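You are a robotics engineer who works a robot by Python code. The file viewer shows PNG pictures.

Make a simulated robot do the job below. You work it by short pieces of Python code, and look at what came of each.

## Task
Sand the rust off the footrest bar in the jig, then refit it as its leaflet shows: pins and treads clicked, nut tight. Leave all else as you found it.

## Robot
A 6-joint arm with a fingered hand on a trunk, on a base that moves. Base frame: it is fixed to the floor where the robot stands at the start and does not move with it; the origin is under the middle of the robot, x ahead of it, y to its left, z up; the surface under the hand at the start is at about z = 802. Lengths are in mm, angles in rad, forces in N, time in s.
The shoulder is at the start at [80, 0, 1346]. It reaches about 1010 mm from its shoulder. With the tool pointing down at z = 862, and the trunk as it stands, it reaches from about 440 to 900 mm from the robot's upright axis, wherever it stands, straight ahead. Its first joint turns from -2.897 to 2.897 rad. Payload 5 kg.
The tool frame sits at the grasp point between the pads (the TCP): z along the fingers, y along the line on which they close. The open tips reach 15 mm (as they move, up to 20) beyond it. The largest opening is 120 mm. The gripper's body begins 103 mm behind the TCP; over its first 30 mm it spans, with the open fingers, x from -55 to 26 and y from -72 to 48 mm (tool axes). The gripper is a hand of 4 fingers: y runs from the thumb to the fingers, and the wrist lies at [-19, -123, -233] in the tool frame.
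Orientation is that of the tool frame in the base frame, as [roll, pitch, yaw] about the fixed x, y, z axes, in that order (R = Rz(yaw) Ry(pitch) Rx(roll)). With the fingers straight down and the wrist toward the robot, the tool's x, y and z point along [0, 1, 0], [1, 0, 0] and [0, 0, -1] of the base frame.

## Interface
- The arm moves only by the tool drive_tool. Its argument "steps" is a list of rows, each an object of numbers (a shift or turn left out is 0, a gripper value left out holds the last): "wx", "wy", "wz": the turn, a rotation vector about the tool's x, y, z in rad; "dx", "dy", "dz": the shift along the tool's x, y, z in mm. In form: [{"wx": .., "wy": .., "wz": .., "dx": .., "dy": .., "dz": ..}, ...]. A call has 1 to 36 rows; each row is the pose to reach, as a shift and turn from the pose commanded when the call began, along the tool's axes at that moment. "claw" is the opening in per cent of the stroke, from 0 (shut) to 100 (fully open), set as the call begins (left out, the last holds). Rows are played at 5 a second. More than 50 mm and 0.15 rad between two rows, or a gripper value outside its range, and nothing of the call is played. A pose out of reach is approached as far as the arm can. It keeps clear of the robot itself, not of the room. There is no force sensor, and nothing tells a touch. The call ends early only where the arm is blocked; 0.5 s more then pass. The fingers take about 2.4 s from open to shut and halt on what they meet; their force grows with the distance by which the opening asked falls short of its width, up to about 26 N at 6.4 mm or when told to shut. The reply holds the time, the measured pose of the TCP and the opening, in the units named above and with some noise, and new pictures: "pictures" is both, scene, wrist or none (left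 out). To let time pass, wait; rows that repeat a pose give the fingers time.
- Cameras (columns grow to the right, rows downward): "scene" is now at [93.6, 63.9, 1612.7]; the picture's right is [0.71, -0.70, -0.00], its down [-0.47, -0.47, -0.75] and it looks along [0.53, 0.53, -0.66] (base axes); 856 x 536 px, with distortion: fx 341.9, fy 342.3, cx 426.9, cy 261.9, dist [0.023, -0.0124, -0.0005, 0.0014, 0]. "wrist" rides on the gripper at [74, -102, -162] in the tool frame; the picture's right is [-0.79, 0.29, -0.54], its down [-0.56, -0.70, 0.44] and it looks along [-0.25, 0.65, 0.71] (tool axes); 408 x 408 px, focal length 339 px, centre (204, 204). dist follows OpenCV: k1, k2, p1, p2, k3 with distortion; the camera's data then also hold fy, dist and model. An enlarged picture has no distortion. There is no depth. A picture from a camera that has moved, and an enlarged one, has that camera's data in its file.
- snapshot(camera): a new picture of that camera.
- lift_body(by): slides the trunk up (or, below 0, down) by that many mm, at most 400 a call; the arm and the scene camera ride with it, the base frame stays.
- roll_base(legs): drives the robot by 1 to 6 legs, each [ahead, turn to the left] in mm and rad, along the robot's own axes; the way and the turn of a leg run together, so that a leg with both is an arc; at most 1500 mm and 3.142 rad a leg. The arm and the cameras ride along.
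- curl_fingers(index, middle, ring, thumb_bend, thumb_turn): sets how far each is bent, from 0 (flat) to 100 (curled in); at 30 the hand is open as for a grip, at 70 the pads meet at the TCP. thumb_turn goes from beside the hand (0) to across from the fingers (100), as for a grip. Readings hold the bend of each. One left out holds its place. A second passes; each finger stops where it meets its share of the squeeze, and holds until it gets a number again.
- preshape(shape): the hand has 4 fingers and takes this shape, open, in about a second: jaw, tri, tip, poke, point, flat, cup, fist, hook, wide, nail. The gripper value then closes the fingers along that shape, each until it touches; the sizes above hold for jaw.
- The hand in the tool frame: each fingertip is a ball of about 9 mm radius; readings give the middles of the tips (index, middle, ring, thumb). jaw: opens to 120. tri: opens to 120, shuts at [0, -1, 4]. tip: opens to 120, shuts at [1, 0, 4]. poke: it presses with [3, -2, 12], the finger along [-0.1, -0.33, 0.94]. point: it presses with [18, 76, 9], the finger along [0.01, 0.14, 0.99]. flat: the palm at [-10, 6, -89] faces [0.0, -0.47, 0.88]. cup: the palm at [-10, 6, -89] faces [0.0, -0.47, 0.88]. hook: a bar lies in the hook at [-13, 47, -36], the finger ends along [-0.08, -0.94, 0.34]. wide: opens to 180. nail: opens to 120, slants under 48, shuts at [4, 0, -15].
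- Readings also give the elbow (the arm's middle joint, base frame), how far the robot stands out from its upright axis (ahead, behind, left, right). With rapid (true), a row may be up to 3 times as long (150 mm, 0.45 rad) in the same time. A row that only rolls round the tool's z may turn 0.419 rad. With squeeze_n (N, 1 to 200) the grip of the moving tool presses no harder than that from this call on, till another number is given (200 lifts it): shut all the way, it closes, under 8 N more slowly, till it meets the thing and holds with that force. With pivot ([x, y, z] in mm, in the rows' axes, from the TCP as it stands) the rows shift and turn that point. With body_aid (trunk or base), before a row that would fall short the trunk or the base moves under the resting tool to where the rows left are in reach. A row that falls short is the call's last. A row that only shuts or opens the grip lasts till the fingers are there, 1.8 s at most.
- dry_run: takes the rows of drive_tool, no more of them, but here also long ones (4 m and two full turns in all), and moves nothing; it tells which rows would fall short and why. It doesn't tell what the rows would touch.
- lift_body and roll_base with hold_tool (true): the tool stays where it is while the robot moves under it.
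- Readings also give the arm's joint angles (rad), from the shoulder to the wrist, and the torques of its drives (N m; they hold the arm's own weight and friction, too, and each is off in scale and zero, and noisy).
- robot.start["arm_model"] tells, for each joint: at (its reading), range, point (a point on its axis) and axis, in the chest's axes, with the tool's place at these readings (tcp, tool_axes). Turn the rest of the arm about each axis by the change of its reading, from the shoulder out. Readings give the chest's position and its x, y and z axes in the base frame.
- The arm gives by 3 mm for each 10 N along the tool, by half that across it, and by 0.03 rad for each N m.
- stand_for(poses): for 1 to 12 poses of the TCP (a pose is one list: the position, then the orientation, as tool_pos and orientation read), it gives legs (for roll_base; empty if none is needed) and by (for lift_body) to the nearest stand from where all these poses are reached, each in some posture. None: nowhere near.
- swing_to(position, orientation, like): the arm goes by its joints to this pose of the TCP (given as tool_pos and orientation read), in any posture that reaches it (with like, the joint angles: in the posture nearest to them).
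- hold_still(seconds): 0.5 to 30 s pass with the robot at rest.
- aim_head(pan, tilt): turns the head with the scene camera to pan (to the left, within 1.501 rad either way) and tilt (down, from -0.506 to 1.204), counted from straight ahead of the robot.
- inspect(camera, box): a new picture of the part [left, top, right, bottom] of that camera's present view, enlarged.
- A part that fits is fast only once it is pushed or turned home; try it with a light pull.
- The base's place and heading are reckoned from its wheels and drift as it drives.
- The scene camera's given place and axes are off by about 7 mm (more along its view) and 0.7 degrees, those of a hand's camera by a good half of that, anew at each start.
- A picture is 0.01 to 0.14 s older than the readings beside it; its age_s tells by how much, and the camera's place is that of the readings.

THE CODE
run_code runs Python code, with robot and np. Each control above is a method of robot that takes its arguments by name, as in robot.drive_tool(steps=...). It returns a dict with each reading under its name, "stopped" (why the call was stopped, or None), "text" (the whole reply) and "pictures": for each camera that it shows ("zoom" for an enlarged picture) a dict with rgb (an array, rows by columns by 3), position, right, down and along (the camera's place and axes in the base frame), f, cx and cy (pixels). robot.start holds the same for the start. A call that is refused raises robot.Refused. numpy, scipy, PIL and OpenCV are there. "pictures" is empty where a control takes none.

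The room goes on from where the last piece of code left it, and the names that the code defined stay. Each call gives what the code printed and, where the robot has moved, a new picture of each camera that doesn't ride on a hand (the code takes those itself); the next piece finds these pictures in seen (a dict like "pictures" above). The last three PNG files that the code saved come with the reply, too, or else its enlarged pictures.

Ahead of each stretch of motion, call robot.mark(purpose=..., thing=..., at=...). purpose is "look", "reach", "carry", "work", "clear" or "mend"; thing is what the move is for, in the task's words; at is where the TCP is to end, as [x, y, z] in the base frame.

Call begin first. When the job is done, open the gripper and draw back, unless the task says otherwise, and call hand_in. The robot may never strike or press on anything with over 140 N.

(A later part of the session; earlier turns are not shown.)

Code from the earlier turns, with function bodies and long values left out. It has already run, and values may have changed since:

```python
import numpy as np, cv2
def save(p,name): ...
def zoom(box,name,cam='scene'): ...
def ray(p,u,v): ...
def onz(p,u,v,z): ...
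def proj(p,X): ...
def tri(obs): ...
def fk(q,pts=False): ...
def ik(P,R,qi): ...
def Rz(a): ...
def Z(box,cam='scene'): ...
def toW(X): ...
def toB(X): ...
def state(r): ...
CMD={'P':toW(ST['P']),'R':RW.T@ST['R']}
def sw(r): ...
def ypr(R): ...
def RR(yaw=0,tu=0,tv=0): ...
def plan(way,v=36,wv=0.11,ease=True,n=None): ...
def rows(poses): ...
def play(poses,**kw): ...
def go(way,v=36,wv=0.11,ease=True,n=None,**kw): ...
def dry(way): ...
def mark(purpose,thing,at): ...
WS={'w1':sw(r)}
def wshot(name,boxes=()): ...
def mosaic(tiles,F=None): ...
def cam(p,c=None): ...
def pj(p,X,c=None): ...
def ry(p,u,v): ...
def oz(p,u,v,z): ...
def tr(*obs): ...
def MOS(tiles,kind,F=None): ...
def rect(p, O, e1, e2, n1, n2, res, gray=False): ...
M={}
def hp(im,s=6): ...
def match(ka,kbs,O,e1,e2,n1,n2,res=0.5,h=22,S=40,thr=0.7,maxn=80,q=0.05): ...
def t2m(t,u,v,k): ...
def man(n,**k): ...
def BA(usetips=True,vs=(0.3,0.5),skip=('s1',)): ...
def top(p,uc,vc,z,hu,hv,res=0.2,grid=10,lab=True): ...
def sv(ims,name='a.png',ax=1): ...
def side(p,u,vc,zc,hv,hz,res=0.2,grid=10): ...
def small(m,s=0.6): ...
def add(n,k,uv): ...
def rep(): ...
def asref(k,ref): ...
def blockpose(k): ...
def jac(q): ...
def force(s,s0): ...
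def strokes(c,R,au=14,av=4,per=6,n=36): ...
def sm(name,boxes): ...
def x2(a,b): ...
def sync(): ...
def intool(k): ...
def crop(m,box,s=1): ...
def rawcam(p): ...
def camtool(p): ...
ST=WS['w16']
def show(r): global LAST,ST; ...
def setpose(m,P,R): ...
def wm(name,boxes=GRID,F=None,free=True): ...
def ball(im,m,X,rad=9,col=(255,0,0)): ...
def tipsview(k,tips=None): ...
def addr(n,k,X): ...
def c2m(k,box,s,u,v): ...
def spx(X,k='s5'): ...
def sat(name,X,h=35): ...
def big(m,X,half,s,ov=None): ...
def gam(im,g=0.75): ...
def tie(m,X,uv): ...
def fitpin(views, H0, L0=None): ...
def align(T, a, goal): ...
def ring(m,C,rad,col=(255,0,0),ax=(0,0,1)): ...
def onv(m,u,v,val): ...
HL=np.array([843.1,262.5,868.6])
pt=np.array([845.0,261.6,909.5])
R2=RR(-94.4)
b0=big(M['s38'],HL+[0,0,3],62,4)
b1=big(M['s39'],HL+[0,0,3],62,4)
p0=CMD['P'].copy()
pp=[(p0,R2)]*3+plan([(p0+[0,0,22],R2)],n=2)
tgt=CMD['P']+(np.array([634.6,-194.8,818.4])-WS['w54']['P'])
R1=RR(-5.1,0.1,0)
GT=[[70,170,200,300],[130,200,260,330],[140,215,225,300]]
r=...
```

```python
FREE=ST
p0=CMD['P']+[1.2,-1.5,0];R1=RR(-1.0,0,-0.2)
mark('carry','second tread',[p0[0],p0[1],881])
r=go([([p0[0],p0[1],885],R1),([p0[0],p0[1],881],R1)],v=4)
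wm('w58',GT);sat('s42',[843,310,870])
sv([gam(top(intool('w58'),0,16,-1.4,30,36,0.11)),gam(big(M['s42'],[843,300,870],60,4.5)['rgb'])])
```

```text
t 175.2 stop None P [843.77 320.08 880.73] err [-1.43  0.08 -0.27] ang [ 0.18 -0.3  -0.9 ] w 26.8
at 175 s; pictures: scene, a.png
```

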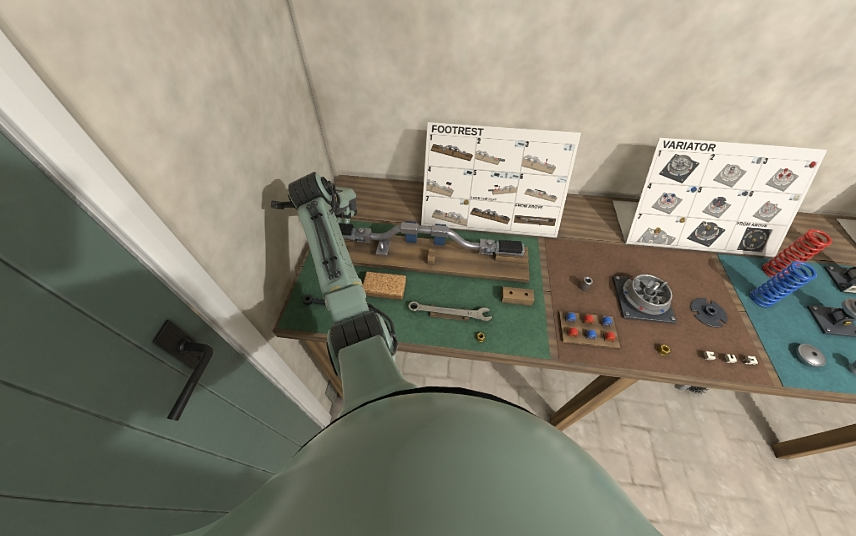

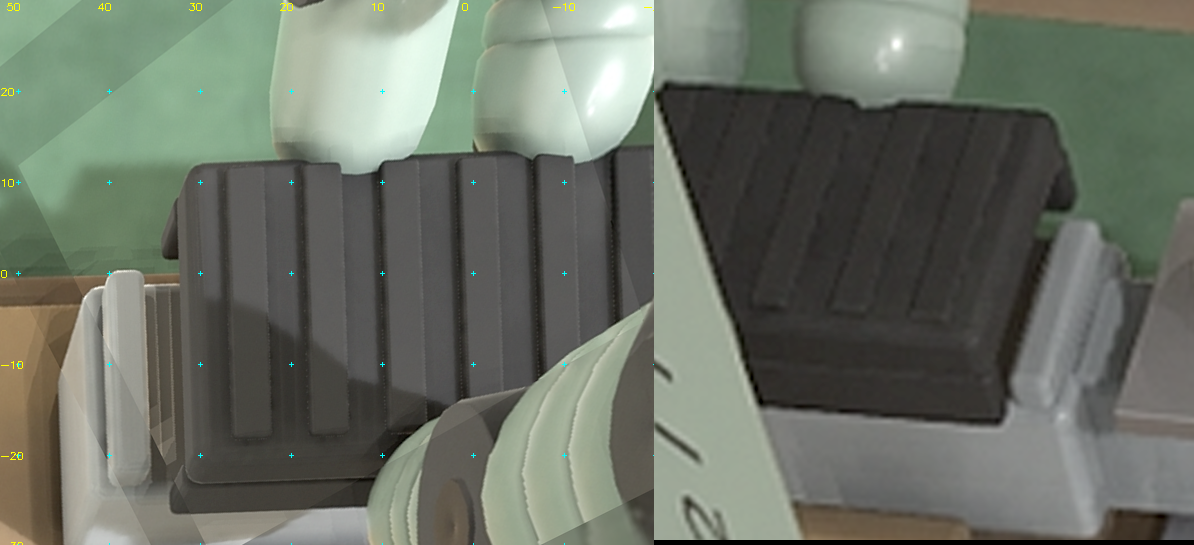

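```python
sv([gam(top(M['s42'],842,300,878.6,22,22,0.09),0.55),gam(top(M['s42'],842,295,868.6,22,22,0.09),0.55),gam(top(M['s42'],842,295,866,22,22,0.09),0.55)])
```

```text
at 175 s; pictures: a.png
```

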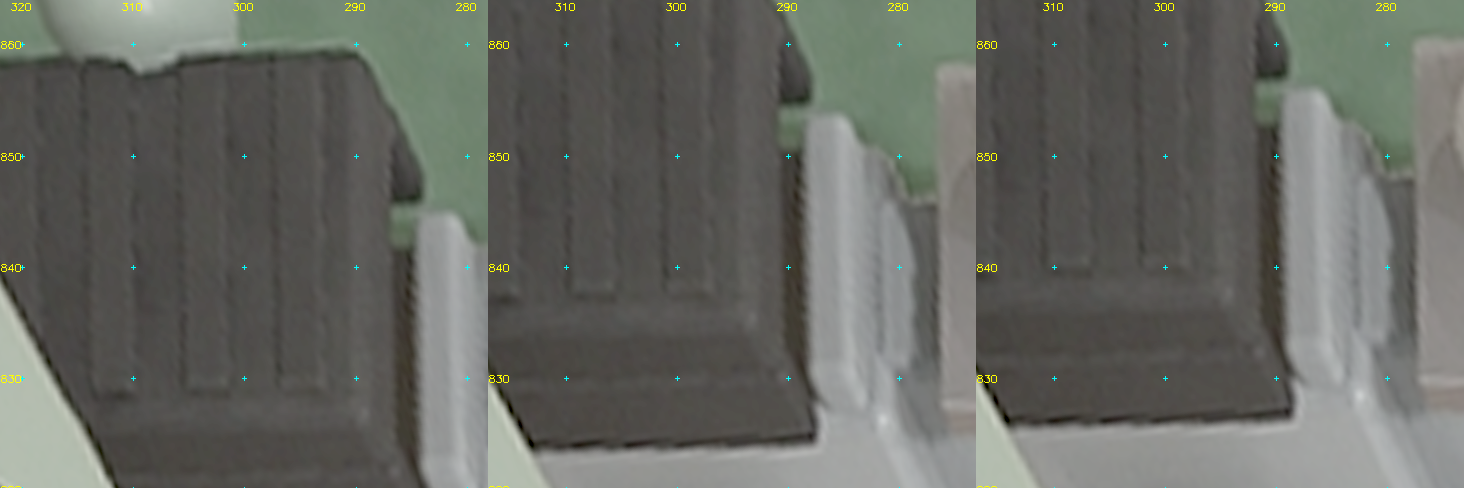

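```python
p1=p0+[0,1.3,0]
mark('work','press the second tread onto the peg',[p1[0],p1[1],872])
pp=[(-0.8,881),(-1.0,879),(-1.0,877),(-0.4,876.5),(0.3,876.2),(0.5,875.5),(0,874),(-0.3,872.5)]
r=play([(np.array([p1[0]+a,p1[1],z]),R1) for a,z in pp])
print(force(ST,FREE),ST['tips'])
wm('w59',GT,free=False);sat('s43',[843,310,870])
sv([gam(top(intool('w59'),0,16,-1.4,30,36,0.13)),gam(big(M['s43'],[843,300,870],60,3.85)['rgb'])])
```

```text
t 177.1 stop None P [844.55 321.02 873.81] err [-0.35 -0.28  1.31] ang [ 0.29 -0.36 -0.89] w 26.7
[ 0.91  1.   -4.22] [[ 10.7  21.9   4.8]
 [-11.8  22.1   4. ]
 [-33.3  -5.8 -78.4]
 [  1.2 -24.    3.4]]
at 177 s; pictures: scene, a.png
```

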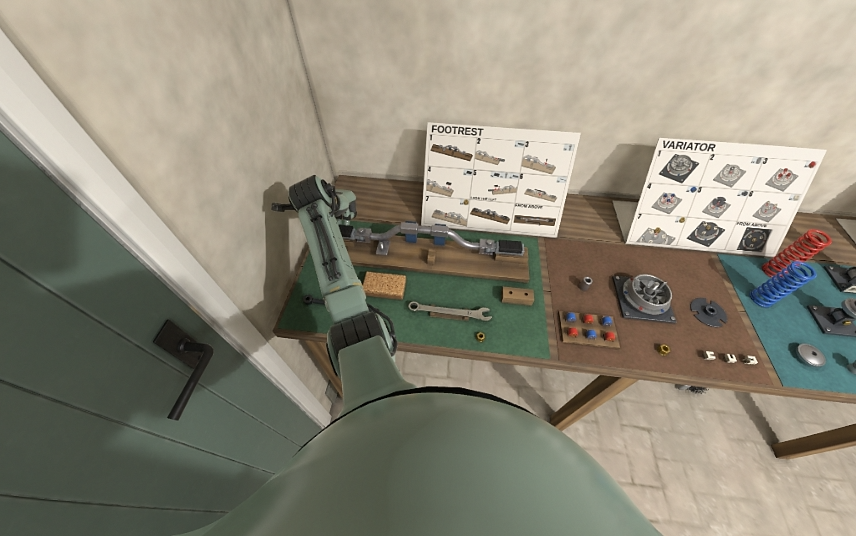

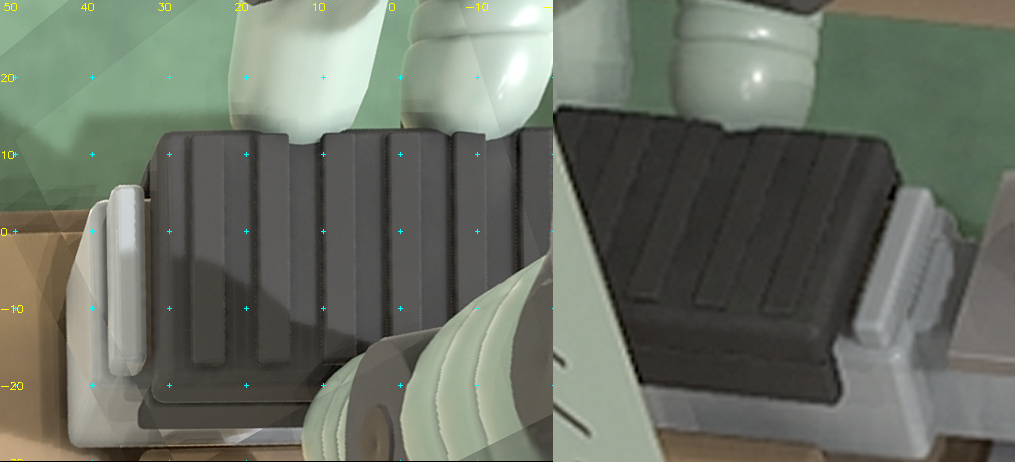

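```python
p2=CMD['P'].copy()
mark('work','press the second tread till it clicks',[p2[0],p2[1],871])
r=go([([p2[0],p2[1],861],RR(-0.6,0,0.3))],v=4)
print(force(ST,FREE),ST['tips'])
wm('w60',GT,free=False);sat('s44',[843,310,870])
sv([gam(top(intool('w60'),0,16,-1.4,30,36,0.13)),gam(big(M['s44'],[843,300,870],60,3.85)['rgb'])])
mark('work','light pull on the second tread',[p2[0],p2[1],876])
r=go([([p2[0],p2[1],878],RR(-0.6,0,-0.1))],v=5)
print(force(ST,FREE),ST['tips'])
wm('w61',GT,free=False);sat('s45',[843,310,870])
sv([gam(top(intool('w61'),0,16,-1.4,30,36,0.13)),gam(big(M['s45'],[843,300,870],60,3.85)['rgb'])],'b.png')
```

```text
t 178.3 stop None P [845.28 320.66 872.61] err [ 0.38 -0.64 11.61] ang [ 0.19 -0.18 -0.5 ] w 26.5
[  0.7    1.47 -18.61] [[ 11.2  21.4   4.9]
 [-11.8  22.1   4. ]
 [-33.3  -5.8 -78.4]
 [  1.2 -24.    3.4]]
t 179.7 stop None P [844.52 320.77 876.17] err [-0.38 -0.53 -1.83] ang [ 0.14  0.09 -0.49] w 26.4
[-0.04  0.37  2.56] [[ 10.6  22.    5.7]
 [-11.8  22.1   4. ]
 [-33.3  -5.8 -78.4]
 [ -0.3 -24.6   3.2]]
at 180 s; pictures: scene, a.png, b.png
```

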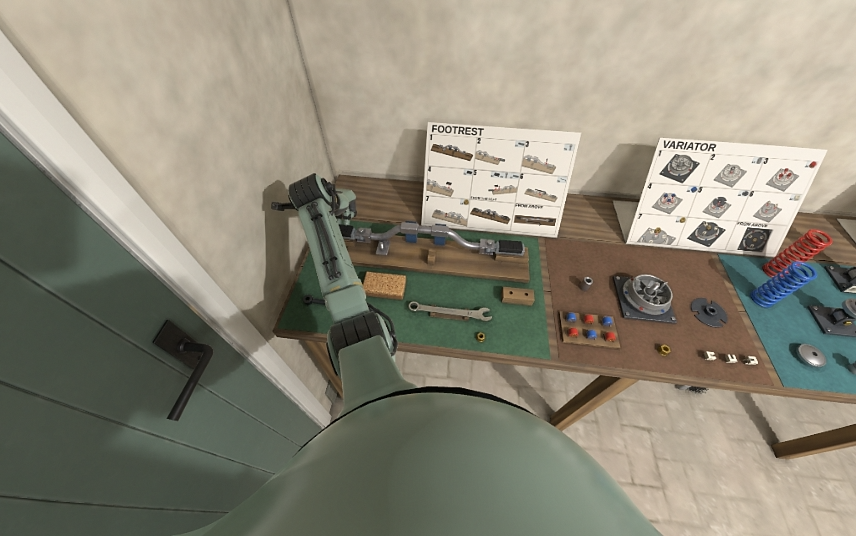

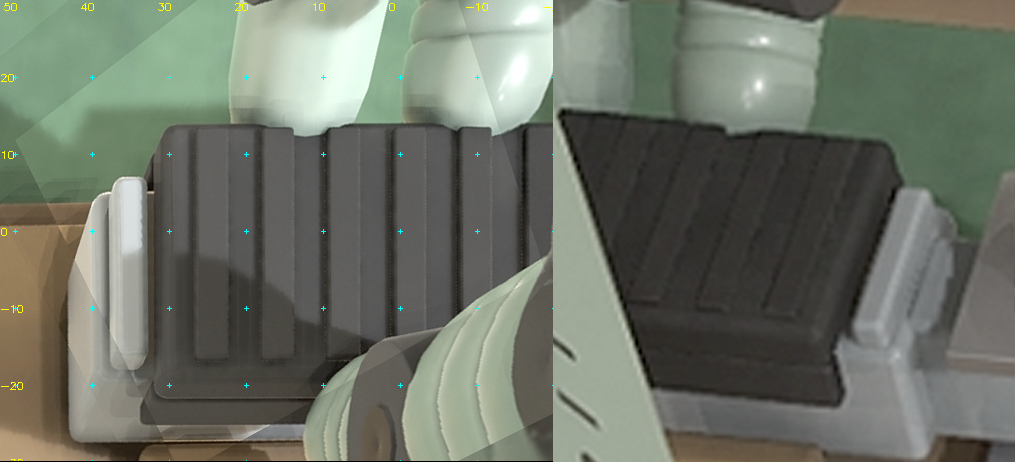

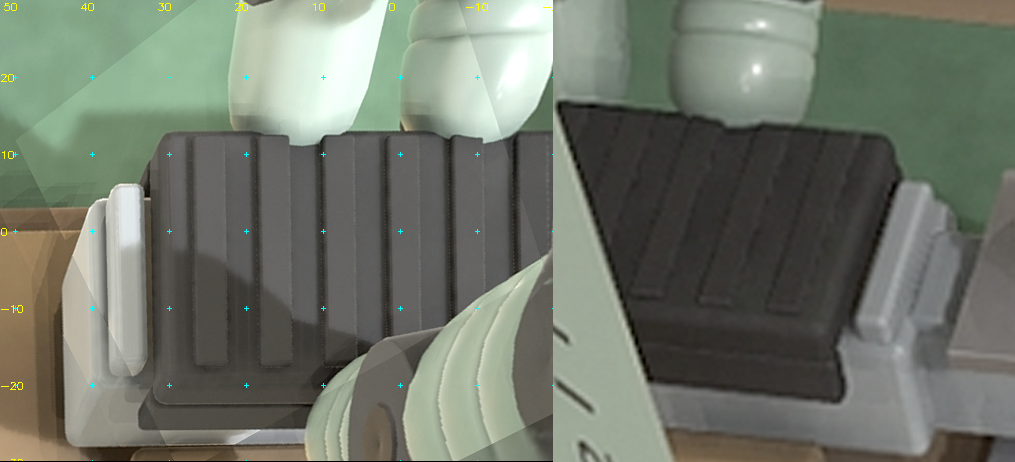

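```python
sv([gam(top(M['s4'],612,262,811.5,50,125,0.22),0.6)],'a.png')
sv([gam(top(M['s4'],638,360,818,18,22,0.1),0.6),gam(top(M['w13'],638,360,818,18,22,0.1),0.6),gam(top(M['w14'],638,360,818,18,22,0.1),0.6)],'b.png')
sat('s46',[800,100,850])
sv([gam(top(M['s46'],800,55,855,25,20,0.12)),gam(top(M['w2'],800,55,855,25,20,0.12)),gam(side(M['s46'],801.8,194,858,25,25,0.12)),gam(side(M['w4'],801.8,194,858,25,25,0.12))],'c.png')
```

```text
at 180 s; pictures: a.png, b.png, c.png
```

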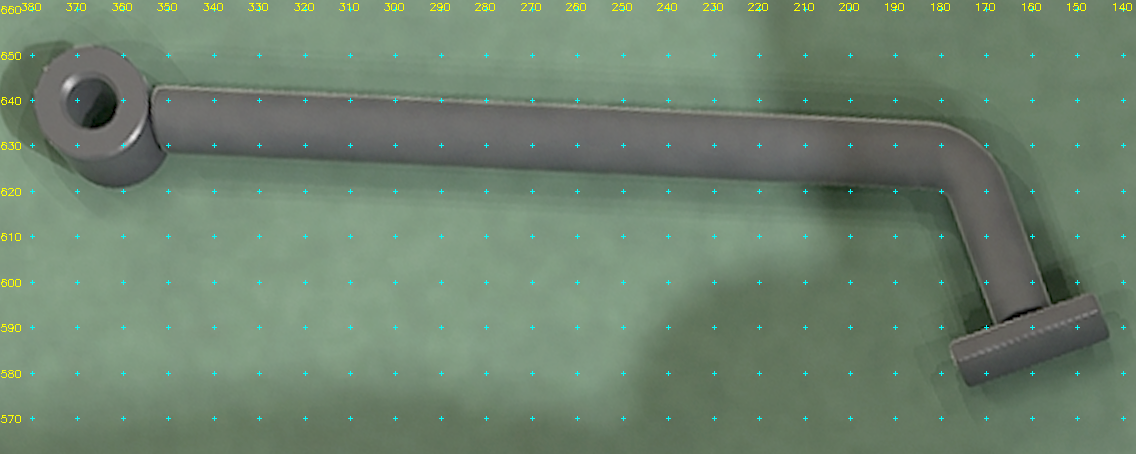

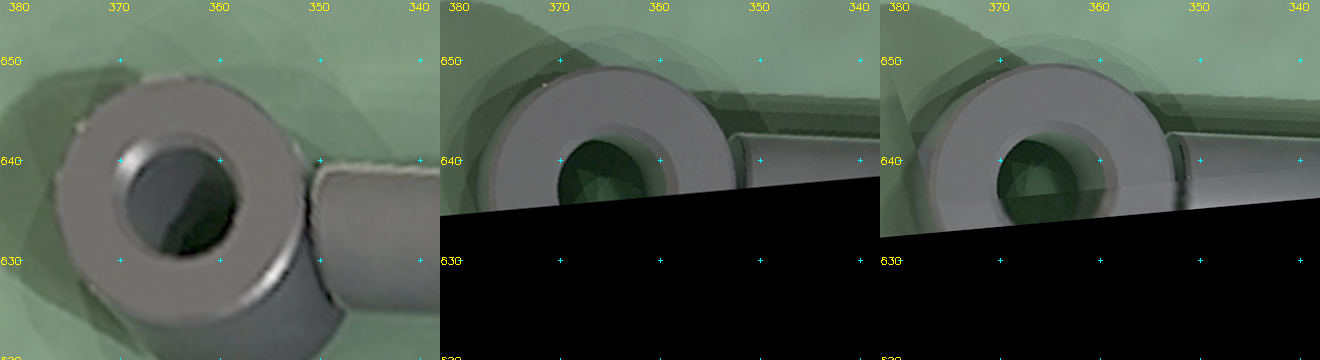

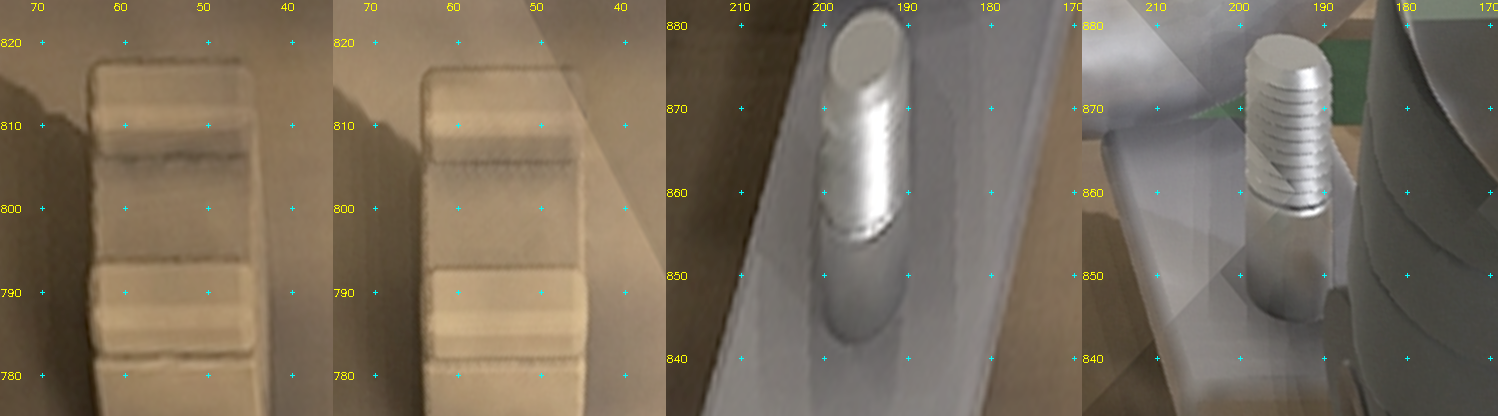

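```python
mark('clear','second tread',[p2[0],p2[1],873.5])
r=go([([p2[0]-0.2,p2[1],873.3],RR(-0.6))],n=2)
p3=CMD['P'].copy()
mark('reach','side stand',[631.5,259.4,845])
pp=[(p3,CMD['R'])]*3+plan([(p3+[-2,0,24],RR(-0.6)),([760,298,900],RR(-1.5)),([645,263,872],RR(-2.9)),([631.5,259.4,845],RR(-2.9))],v=38)
r=play(pp,claw=36)
GS=[[0,130,130,260],[90,190,220,320],[150,250,280,380],[20,170,110,260]]
wm('w62',GS);print(WS['w62']['P'])
sv([gam(top(M['w62'],636,305,811,22,80,0.15),0.6)],'a.png')
sat('s47',[843,300,870]);sv(gam(big(M['s47'],[843,305,865],120,2)['rgb']),'b.png')
```

```text
t 180.5 stop None P [844.19 319.94 873.7 ] err [-0.51 -1.36  0.4 ] ang [ 0.19 -0.15 -0.55] w 26.4
t 184.6 stop None P [631.6  257.74 844.83] err [ 0.1  -1.66 -0.17] ang [-0.02  0.05 -2.85] w 42.9
[631.54 258.73 844.93]
at 185 s; pictures: scene, a.png, b.png
```

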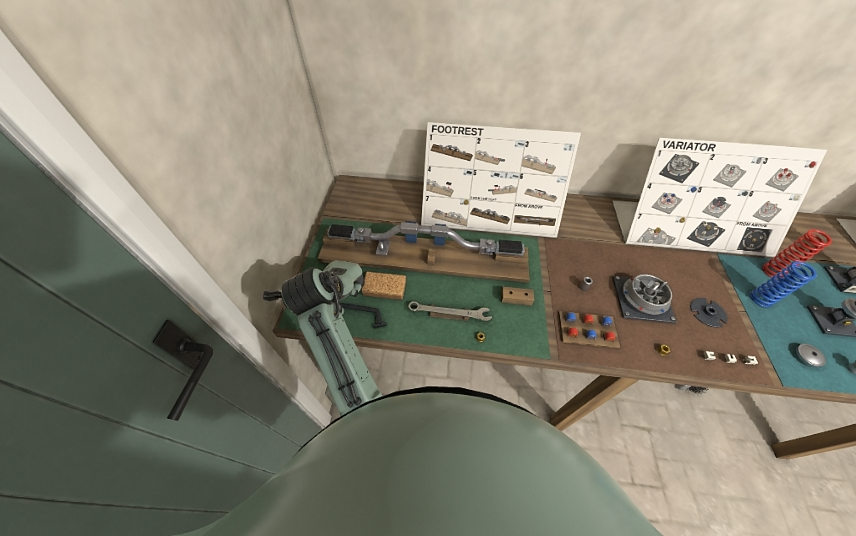

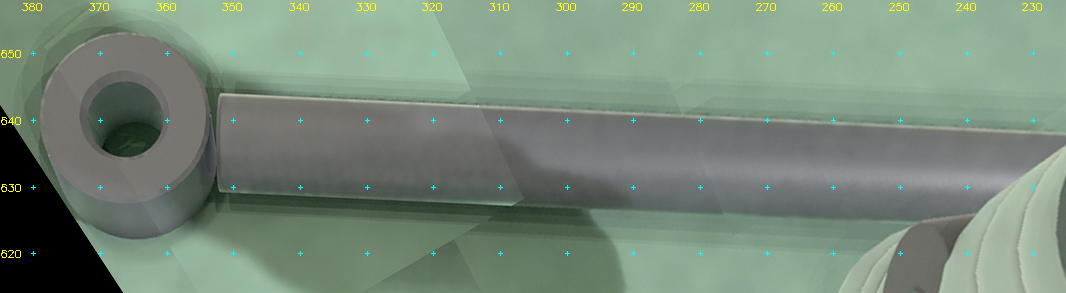

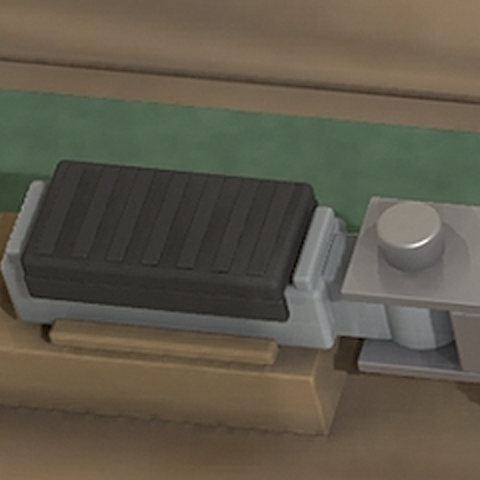

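```python
FREE=ST
tgt=CMD['P']+(np.array([633.4,260,818.0])-WS['w62']['P'])
mark('reach','side stand',tgt)
R1=RR(-2.5)
r=go([(tgt+[0,0,8],R1),(tgt,R1)],v=10,claw=22);print(force(ST,FREE))
GS=[[0,130,130,260],[90,190,220,320],[150,230,280,360],[0,140,90,230]]
wm('w63',GS)
r=go([(CMD['P'],None)],claw=0);print(ST['tips'],r['bend'])
wm('w64',GS)
mark('carry','side stand',tgt+[0,0,20])
r=go([(tgt+[0,0,22],R1)],v=8);print(ST['tips'])
wm('w65',GS)
sv([gam(top(intool(k),0,55,-7,20,70,0.15),0.6) for k in ('w63','w64','w65')],'a.png',0)
```

```text
t 186.1 stop None P [632.36 259.44 819.3 ] err [-1.   -1.23  1.23] ang [-0.05  0.16 -2.44] w 23.9
[-1.27 -0.58  1.59]
t 187.6 stop None P [634.2  259.81 822.88] err [ 0.84 -0.86  4.81] ang [ 0.11 -0.14 -2.49] w 3.8
[[  9.6   6.7   2.7]
 [-11.1   9.9   3.8]
 [-32.7  -7.7 -71.6]
 [ -0.5  -4.8   0.7]] [71.0, 70.0, 98.0, 69.0, 100.0]
t 189.1 stop None P [632.28 262.07 840.06] err [-1.08  1.41 -0.01] ang [-0.07  0.13 -2.42] w 0.0
[[ 10.2   5.2   4.7]
 [-11.1   5.5   5.1]
 [-33.3  -8.2 -65.3]
 [  0.1  -7.4   2.8]]
at 189 s; pictures: scene, a.png
```

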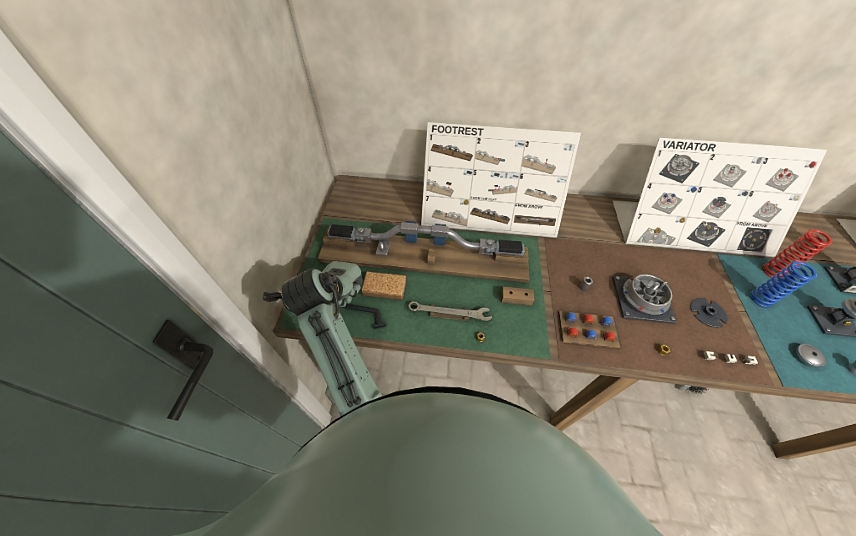

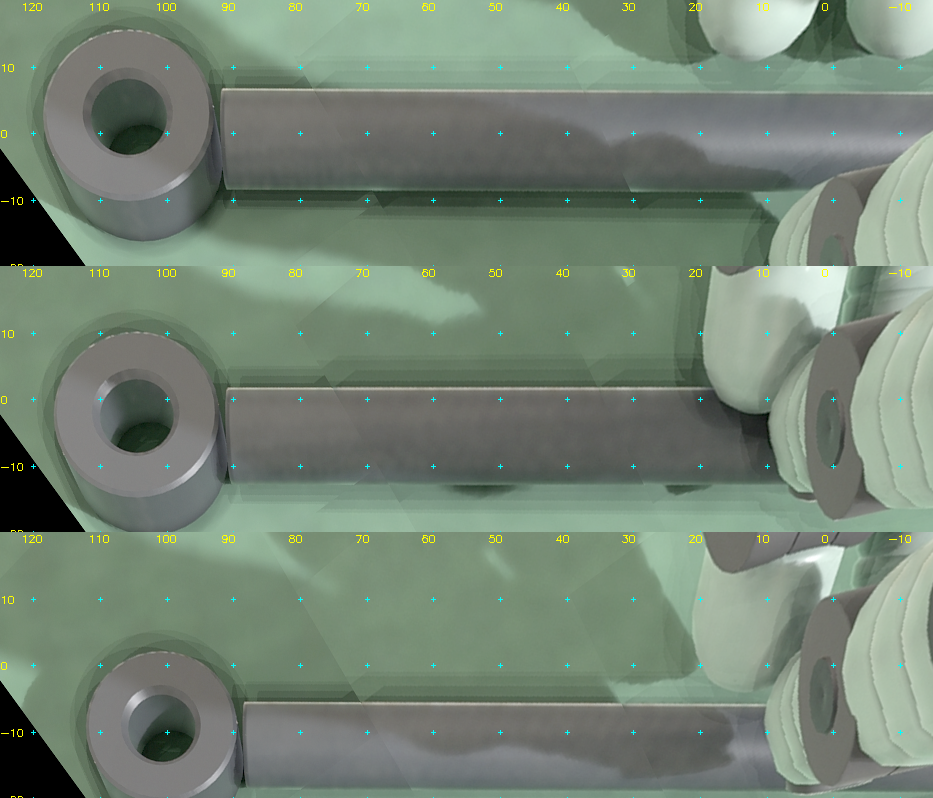

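```python
sv([gam(top(M['w65'],636,305,810,22,80,0.15),0.6)],'a.png')
FREE=ST
R1=RR(-2.5,0,-3)
print(R1@np.array([0,14,4.7]),R1@np.array([0,-14,3]))
mark('mend','side stand',[633.4,260.7,815])
r=go([([633.4,260.7,828],R1),([633.4,260.7,814.5],R1)],n=7,claw=22);print(force(ST,FREE),ST['tips'])
wm('w66',GS,free=False)
sv([gam(top(intool('w66'),0,55,-6,20,70,0.15),0.6)],'b.png')
```

```text
[14.21 -0.62 -3.96] [-13.81   0.6   -3.73]
t 190.8 stop None P [631.58 260.39 818.02] err [-1.82 -0.31  3.52] ang [ 0.26 -2.91 -2.34] w 24.4
[ 0.53 -0.39 -6.  ] [[ 10.4  22.1   4.4]
 [-11.6  22.2   3.9]
 [-33.3  -8.2 -65.3]
 [ -1.4 -22.7   4.3]]
at 191 s; pictures: scene, a.png, b.png
```

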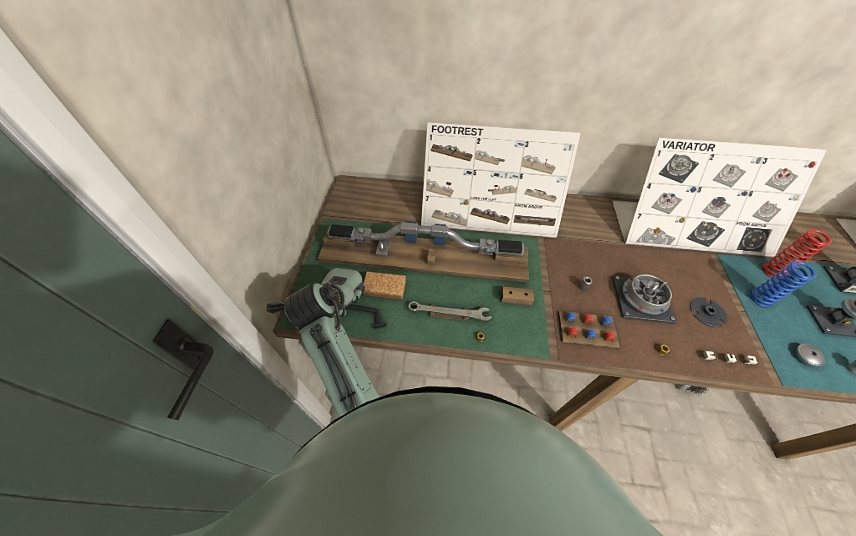

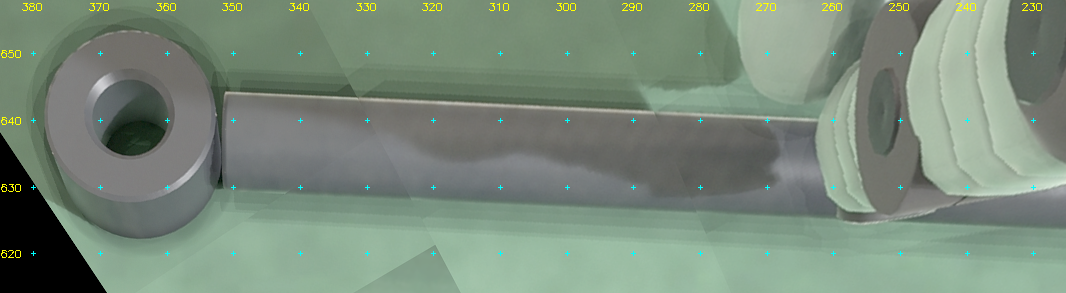

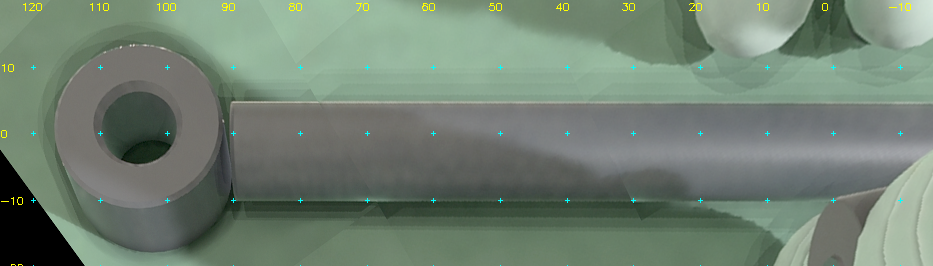

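```python
r=go([(CMD['P']+[0.5,0,0.7],None)],claw=0,squeeze_n=12,n=1);print(ST['tips'],r['bend'],force(ST,FREE))
wm('w67',GS,free=False)
sv([gam(top(intool('w67'),0,55,-6,20,70,0.15),0.6)],'a.png')
```

```text
t 192.7 stop None P [631.45 260.77 818.31] err [-2.45  0.07  3.11] ang [ 0.3  -2.84 -2.29] w 4.0
[[ 10.9  13.    5.5]
 [-10.6  11.8   4.6]
 [-33.1  -8.4 -68.8]
 [  0.3 -13.8   4. ]] [68.0, 68.0, 97.0, 69.0, 100.0] [ 3.35 -0.57 -6.25]
at 193 s; pictures: scene, a.png
```

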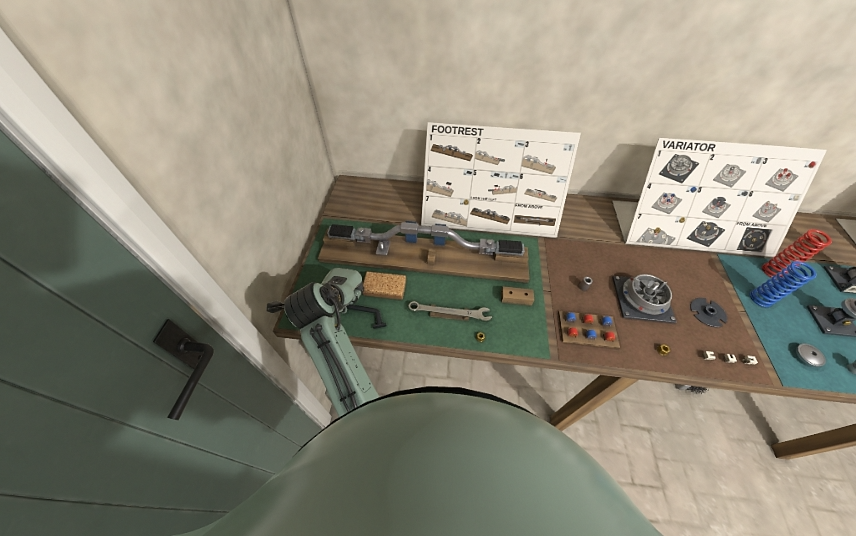

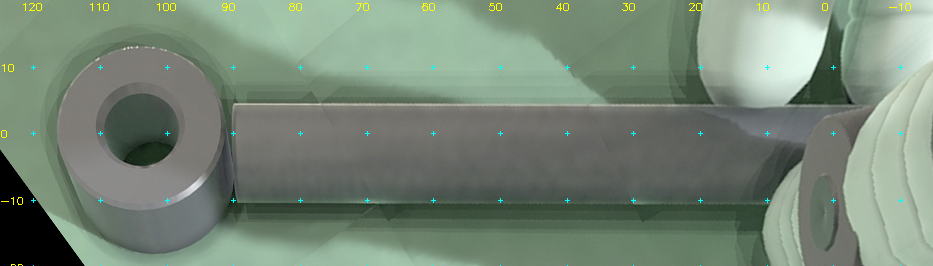

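```python
mark('carry','side stand',CMD['P']+[0,0,15])
r=go([(CMD['P']+[-1,0,15],None)],v=5);print(ST['tips'],r['bend'],force(ST,FREE))
wm('w68',GS)
sat('s48',[620,200,820])
sv([gam(top(intool('w68'),0,55,-6,20,70,0.15),0.6)],'a.png')
sv([gam(big(M['s48'],[625,220,820],150,1.6)['rgb'],0.6)],'b.png')
```

```text
t 194.2 stop None P [631.52 259.8  830.41] err [-1.38 -0.9   0.21] ang [ 0.14 -3.03 -2.41] w 0.0
[[ 10.8   9.6   4.1]
 [-11.4   7.8   5.3]
 [-33.   -7.5 -66.7]
 [  0.1  -5.8   3. ]] [69.0, 70.0, 96.0, 70.0, 100.0] [-0.47 -0.13  0.25]
at 194 s; pictures: scene, a.png, b.png
```

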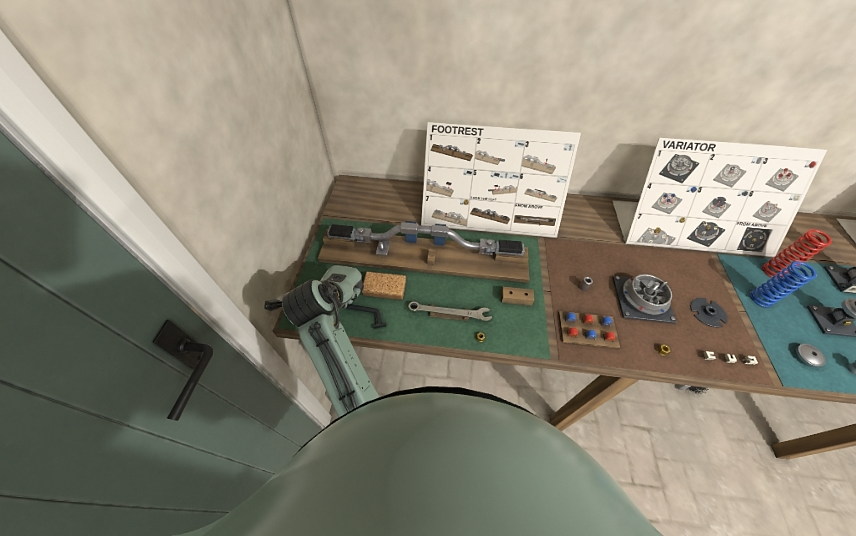

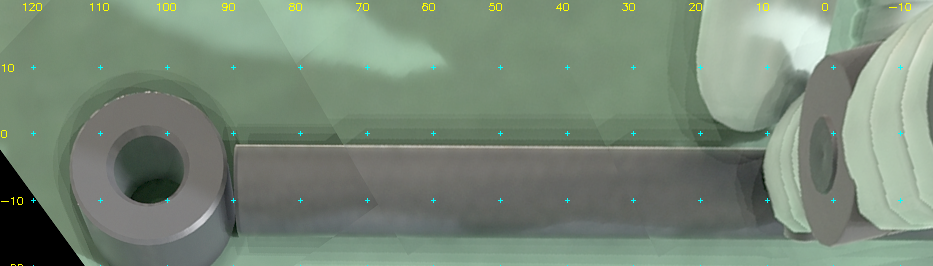

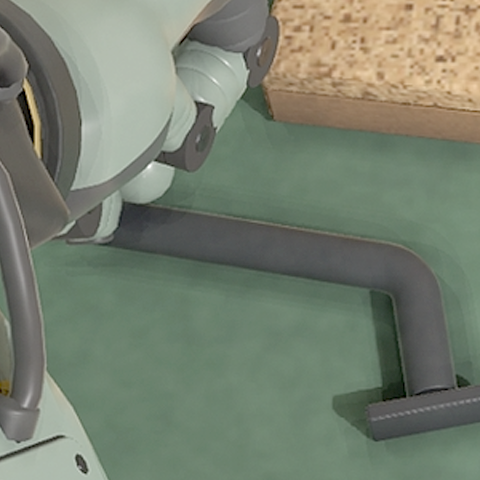

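```python
mark('mend','side stand',[629.5,254,848])
r=go([([630,254,848],RR(-2.5))],v=12,claw=20)
r=robot.preshape(shape='nail');show(r);print(ST['tips'],r['bend'])
r=go([([632.5,254,834],None)],claw=20,n=9);print(ST['tips'],r['bend'])
GS=[[0,110,130,240],[90,170,220,300],[150,220,280,350],[0,130,90,220]]
wm('w69',GS);sat('s49',[630,240,830])
sv([crop(tipsview('w69'),[0,110,290,360],0.5),gam(big(M['s49'],[628,240,830],110,2.5)['rgb'],0.6)],'a.png')
sv([gam(top(M['w69'],636,305,810.5,22,80,0.15),0.6)],'b.png');print(WS['w69']['P'])
```

```text
t 195.4 stop None P [629.66 254.35 847.97] err [-0.34  0.35 -0.03] ang [ 0.22  0.06 -2.36] w 22.7
t 196.3 stop None P [629.4  254.39 847.93] err [-0.6   0.39 -0.07] ang [ 0.17  0.05 -2.37] w 114.8
[[  0.2  68.    3.7]
 [-10.8  -5.6 -50.5]
 [-32.7  -7.4 -65.6]
 [ -0.1 -68.8   1.9]] [31.0, 91.0, 95.0, 34.0, 97.0]
t 198.6 stop None P [631.83 253.39 833.11] err [-0.67 -0.61 -0.89] ang [ 0.21  0.12 -2.34] w 25.2
[[  4.3  19.7 -15.1]
 [-10.9  -3.5 -56.9]
 [-33.2  -8.  -65.5]
 [  2.4 -24.1 -16.9]] [72.0, 93.0, 95.0, 48.0, 100.0]
[632.23 253.75 833.65]
at 199 s; pictures: scene, a.png, b.png
```

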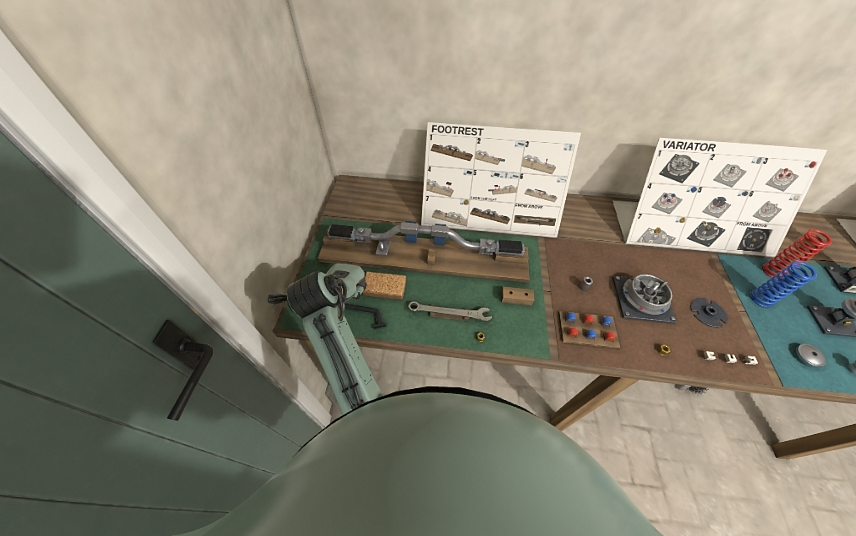

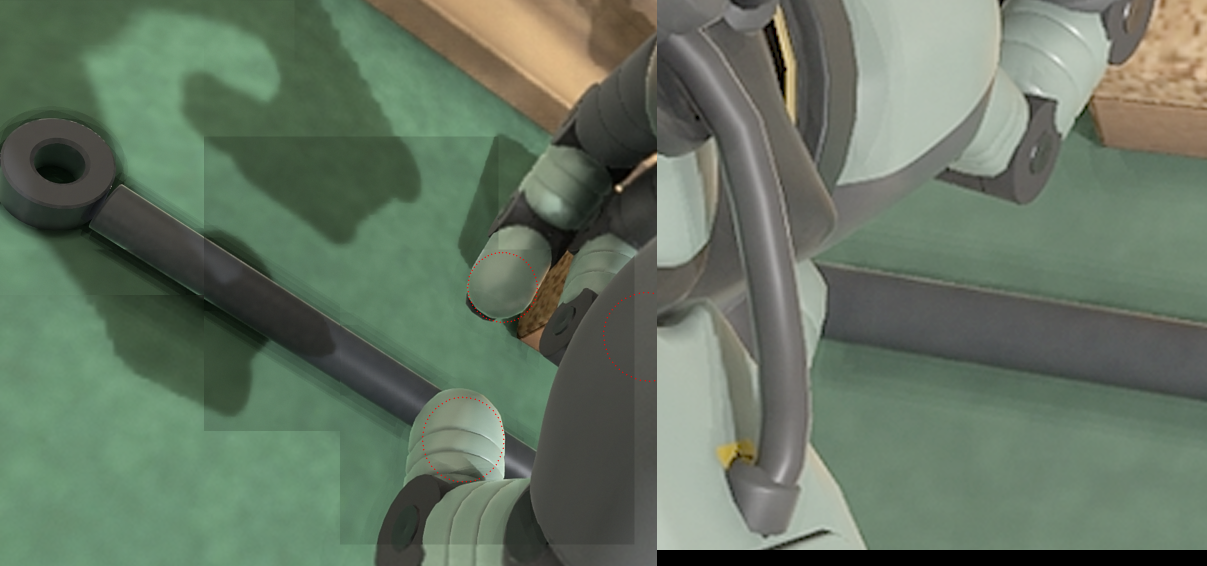

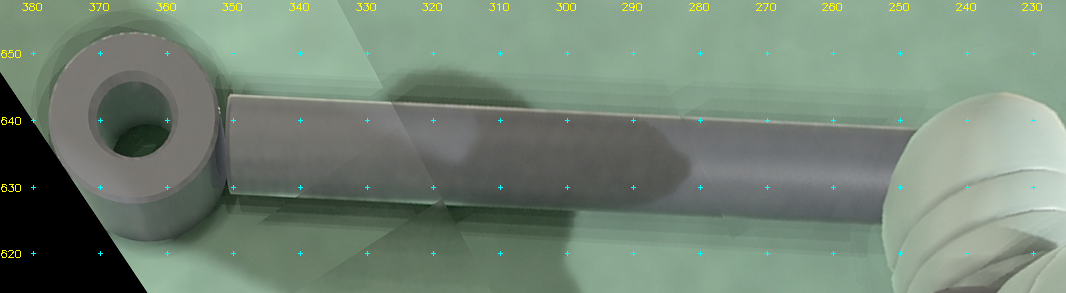

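```python
def ontoolx(m,u,v,xv,s):
    o,d=ry(m,u,v);o=s['R'].T@(o-s['P']);d=s['R'].T@d
    return o+d*(xv-o[0])/d[0]
b=big(M['s49'],[628,240,830],110,2.5);s=WS['w69']
for n,uv in (('ring dip',(1040-657,153)),('ring pip',(1130-657,15))):
    print(n,[ontoolx(b,*uv,xv,s) for xv in (-42,-45)])
for n,uv,xv in (('thumb dip',(405,525),12),('index dip',(512,212),14),('index pip',(566,130),15),('mid dip',(565,320),-1)):
    print(n,ontoolx(M['w69'],*c2m('w69',[0,110],0.5,*uv),xv,s))
sv([top(M['s47'],700,210,831.6,40,30,0.2)])
```

```text
ring dip [array([-42.  ,  -8.11, -51.81]), array([-45.  , -13.5 , -61.26])]
ring pip [array([-42.  ,  33.93, -28.98]), array([-45.  ,  27.98, -38.74])]
thumb dip [ 12.   -49.76 -24.21]
index dip [ 14.    32.26 -26.97]
index pip [ 15.    50.75 -44.03]
mid dip [ -1.     1.29 -40.37]
at 199 s; pictures: a.png
```

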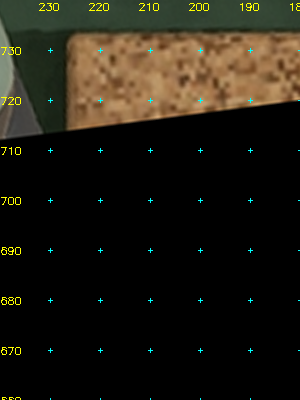

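```python
FREE=ST
tgt=CMD['P']+(np.array([633.7,253.3,797.0])-WS['w69']['P'])
mark('mend','side stand',tgt)
r=go([(tgt+[0,0,12],None),(tgt,None)],v=9);print(force(ST,FREE),ST['tips'])
GS=[[0,80,130,210],[90,150,220,280],[160,200,280,320],[0,100,90,190]]
wm('w70',GS,free=False);sat('s50',[630,240,830])
sv([crop(M['w70'],[0,80,290,330],0.5),gam(big(M['s50'],[628,240,820],110,2.5)['rgb'],0.6)],'a.png')
```

```text
t 200.3 stop None P [633.64 253.43 797.92] err [-0.32 -0.12  0.56] ang [ 0.12  0.06 -2.37] w 24.8
[ 0.36 -0.23 -0.48] [[  4.3  20.7 -14.9]
 [-11.4  -4.3 -55. ]
 [-33.2  -8.  -65.5]
 [  2.7 -22.1 -17.5]]
at 200 s; pictures: scene, a.png
```

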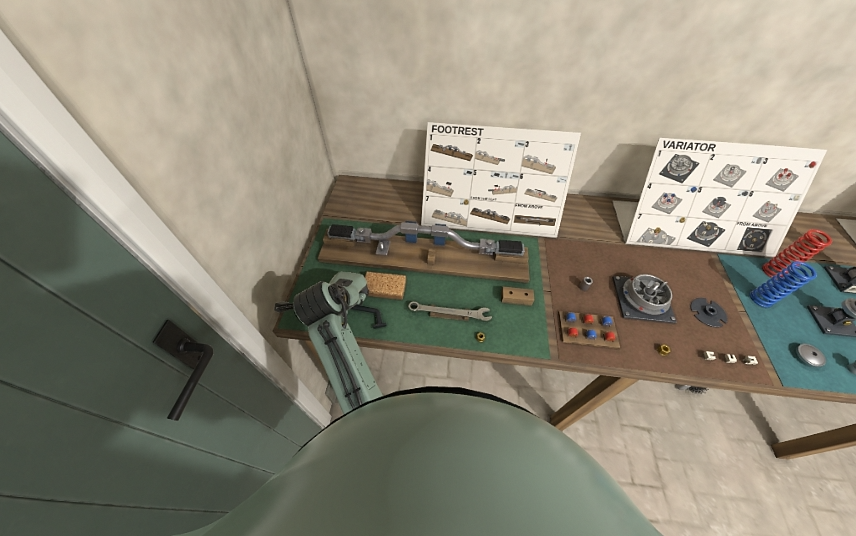

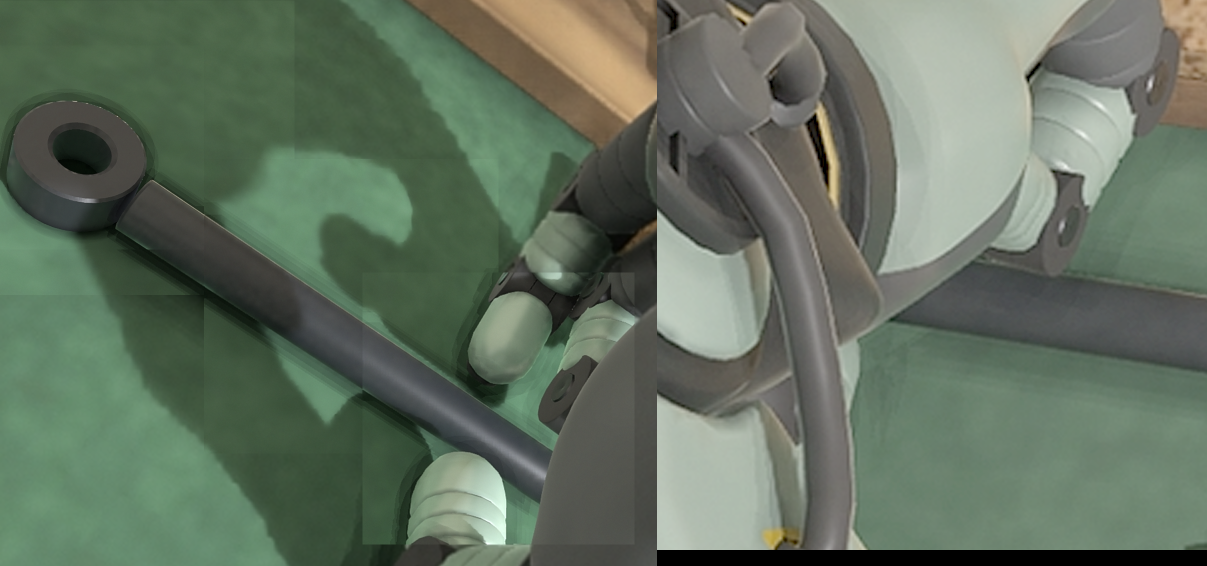

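```python
r=go([(CMD['P']+[0,0,-3.5],None)],n=2);print(force(ST,FREE),ST['tips'])
r=go([(CMD['P'],None)],claw=0,squeeze_n=12,n=1);print(ST['tips'],r['bend'],force(ST,FREE))
wm('w71',GS,free=False)
sv([crop(M['w71'],[0,80,290,330],0.5),crop(M['w71'],[180,190,260,290],1.3)],'a.png')
```

```text
t 200.9 stop None P [633.45 253.57 795.15] err [-0.52  0.02  1.3 ] ang [ 0.19 -0.02 -2.46] w 25.0
[-0.1   0.24 -2.98] [[  4.3  20.7 -14.9]
 [-11.4  -4.3 -55. ]
 [-33.2  -8.  -65.5]
 [  2.7 -22.1 -17.5]]
t 202.6 stop None P [632.73 253.2  794.4 ] err [-1.24 -0.35  0.55] ang [ 0.23 -0.01 -2.41] w 10.0
[[  4.9  12.2 -16.2]
 [-11.1  -4.8 -62.3]
 [-32.7  -8.5 -71.9]
 [  3.1 -14.1 -18.2]] [75.0, 96.0, 98.0, 48.0, 100.0] [-2.11  0.11 -2.26]
at 203 s; pictures: scene, a.png
```

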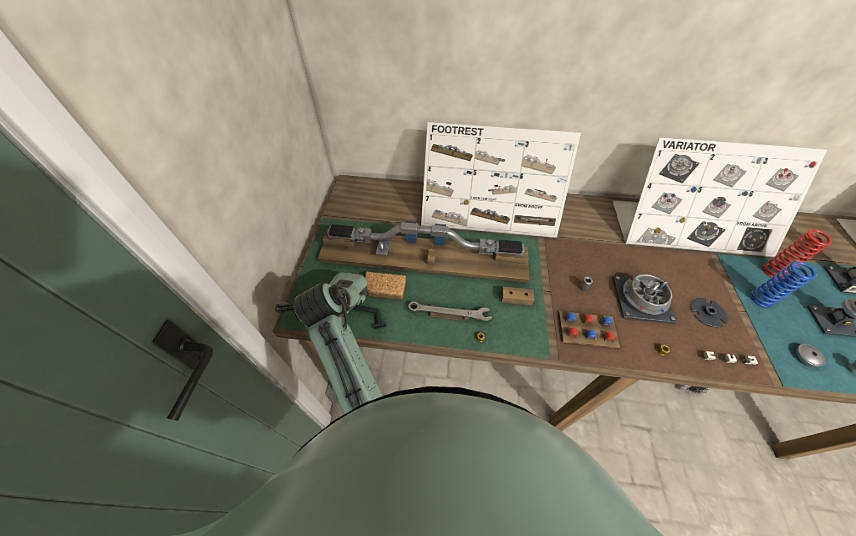

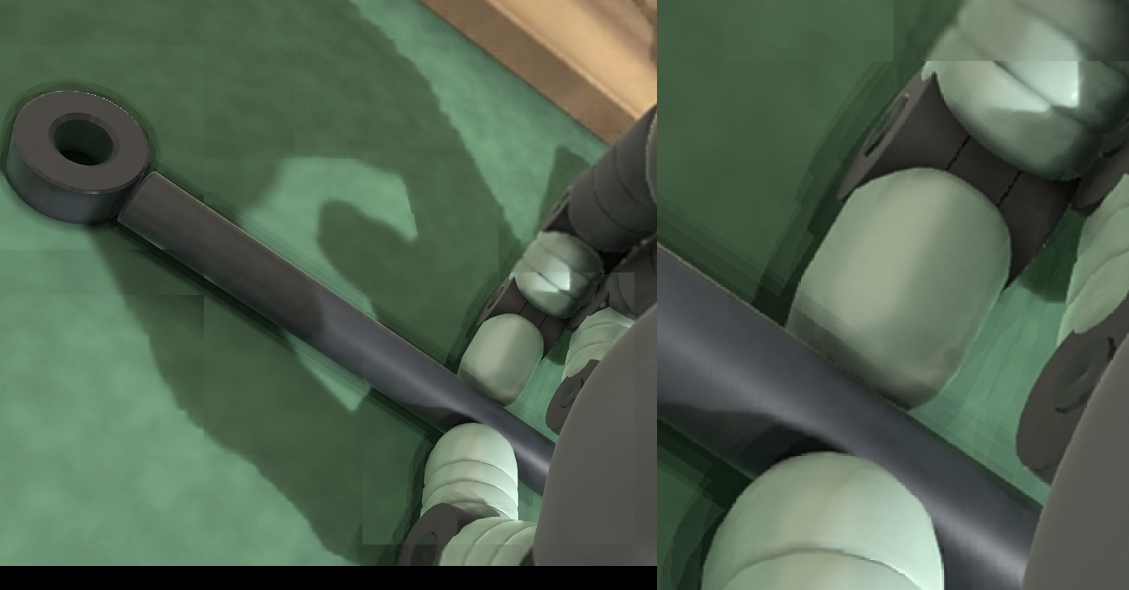

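```python
mark('carry','side stand',CMD['P']+[0,0,14])
r=go([(CMD['P']+[0,0,14],None)],v=6);print(ST['tips'],r['bend'],force(ST,FREE))
wm('w72',GS);sat('s51',[620,200,820])
sv([gam(top(intool(k),0,60,15,22,70,0.15),0.6) for k in ('w71','w72')],'a.png',0)
sv([gam(big(M['s51'],[615,190,820],130,2)['rgb'],0.6),gam(big(M['s48'],[615,190,820],130,2)['rgb'],0.6)],'b.png')
```

```text
t 204.0 stop None P [632.94 253.   807.75] err [-1.03 -0.55 -0.1 ] ang [ 0.16  0.09 -2.35] w 4.7
[[  5.8  11.2 -13.3]
 [-10.9  -2.8 -69. ]
 [-32.4  -5.6 -77.3]
 [  3.1 -14.1 -16.6]] [74.0, 100.0, 100.0, 48.0, 100.0] [-1.06 -0.4   3.61]
at 204 s; pictures: scene, a.png, b.png
```

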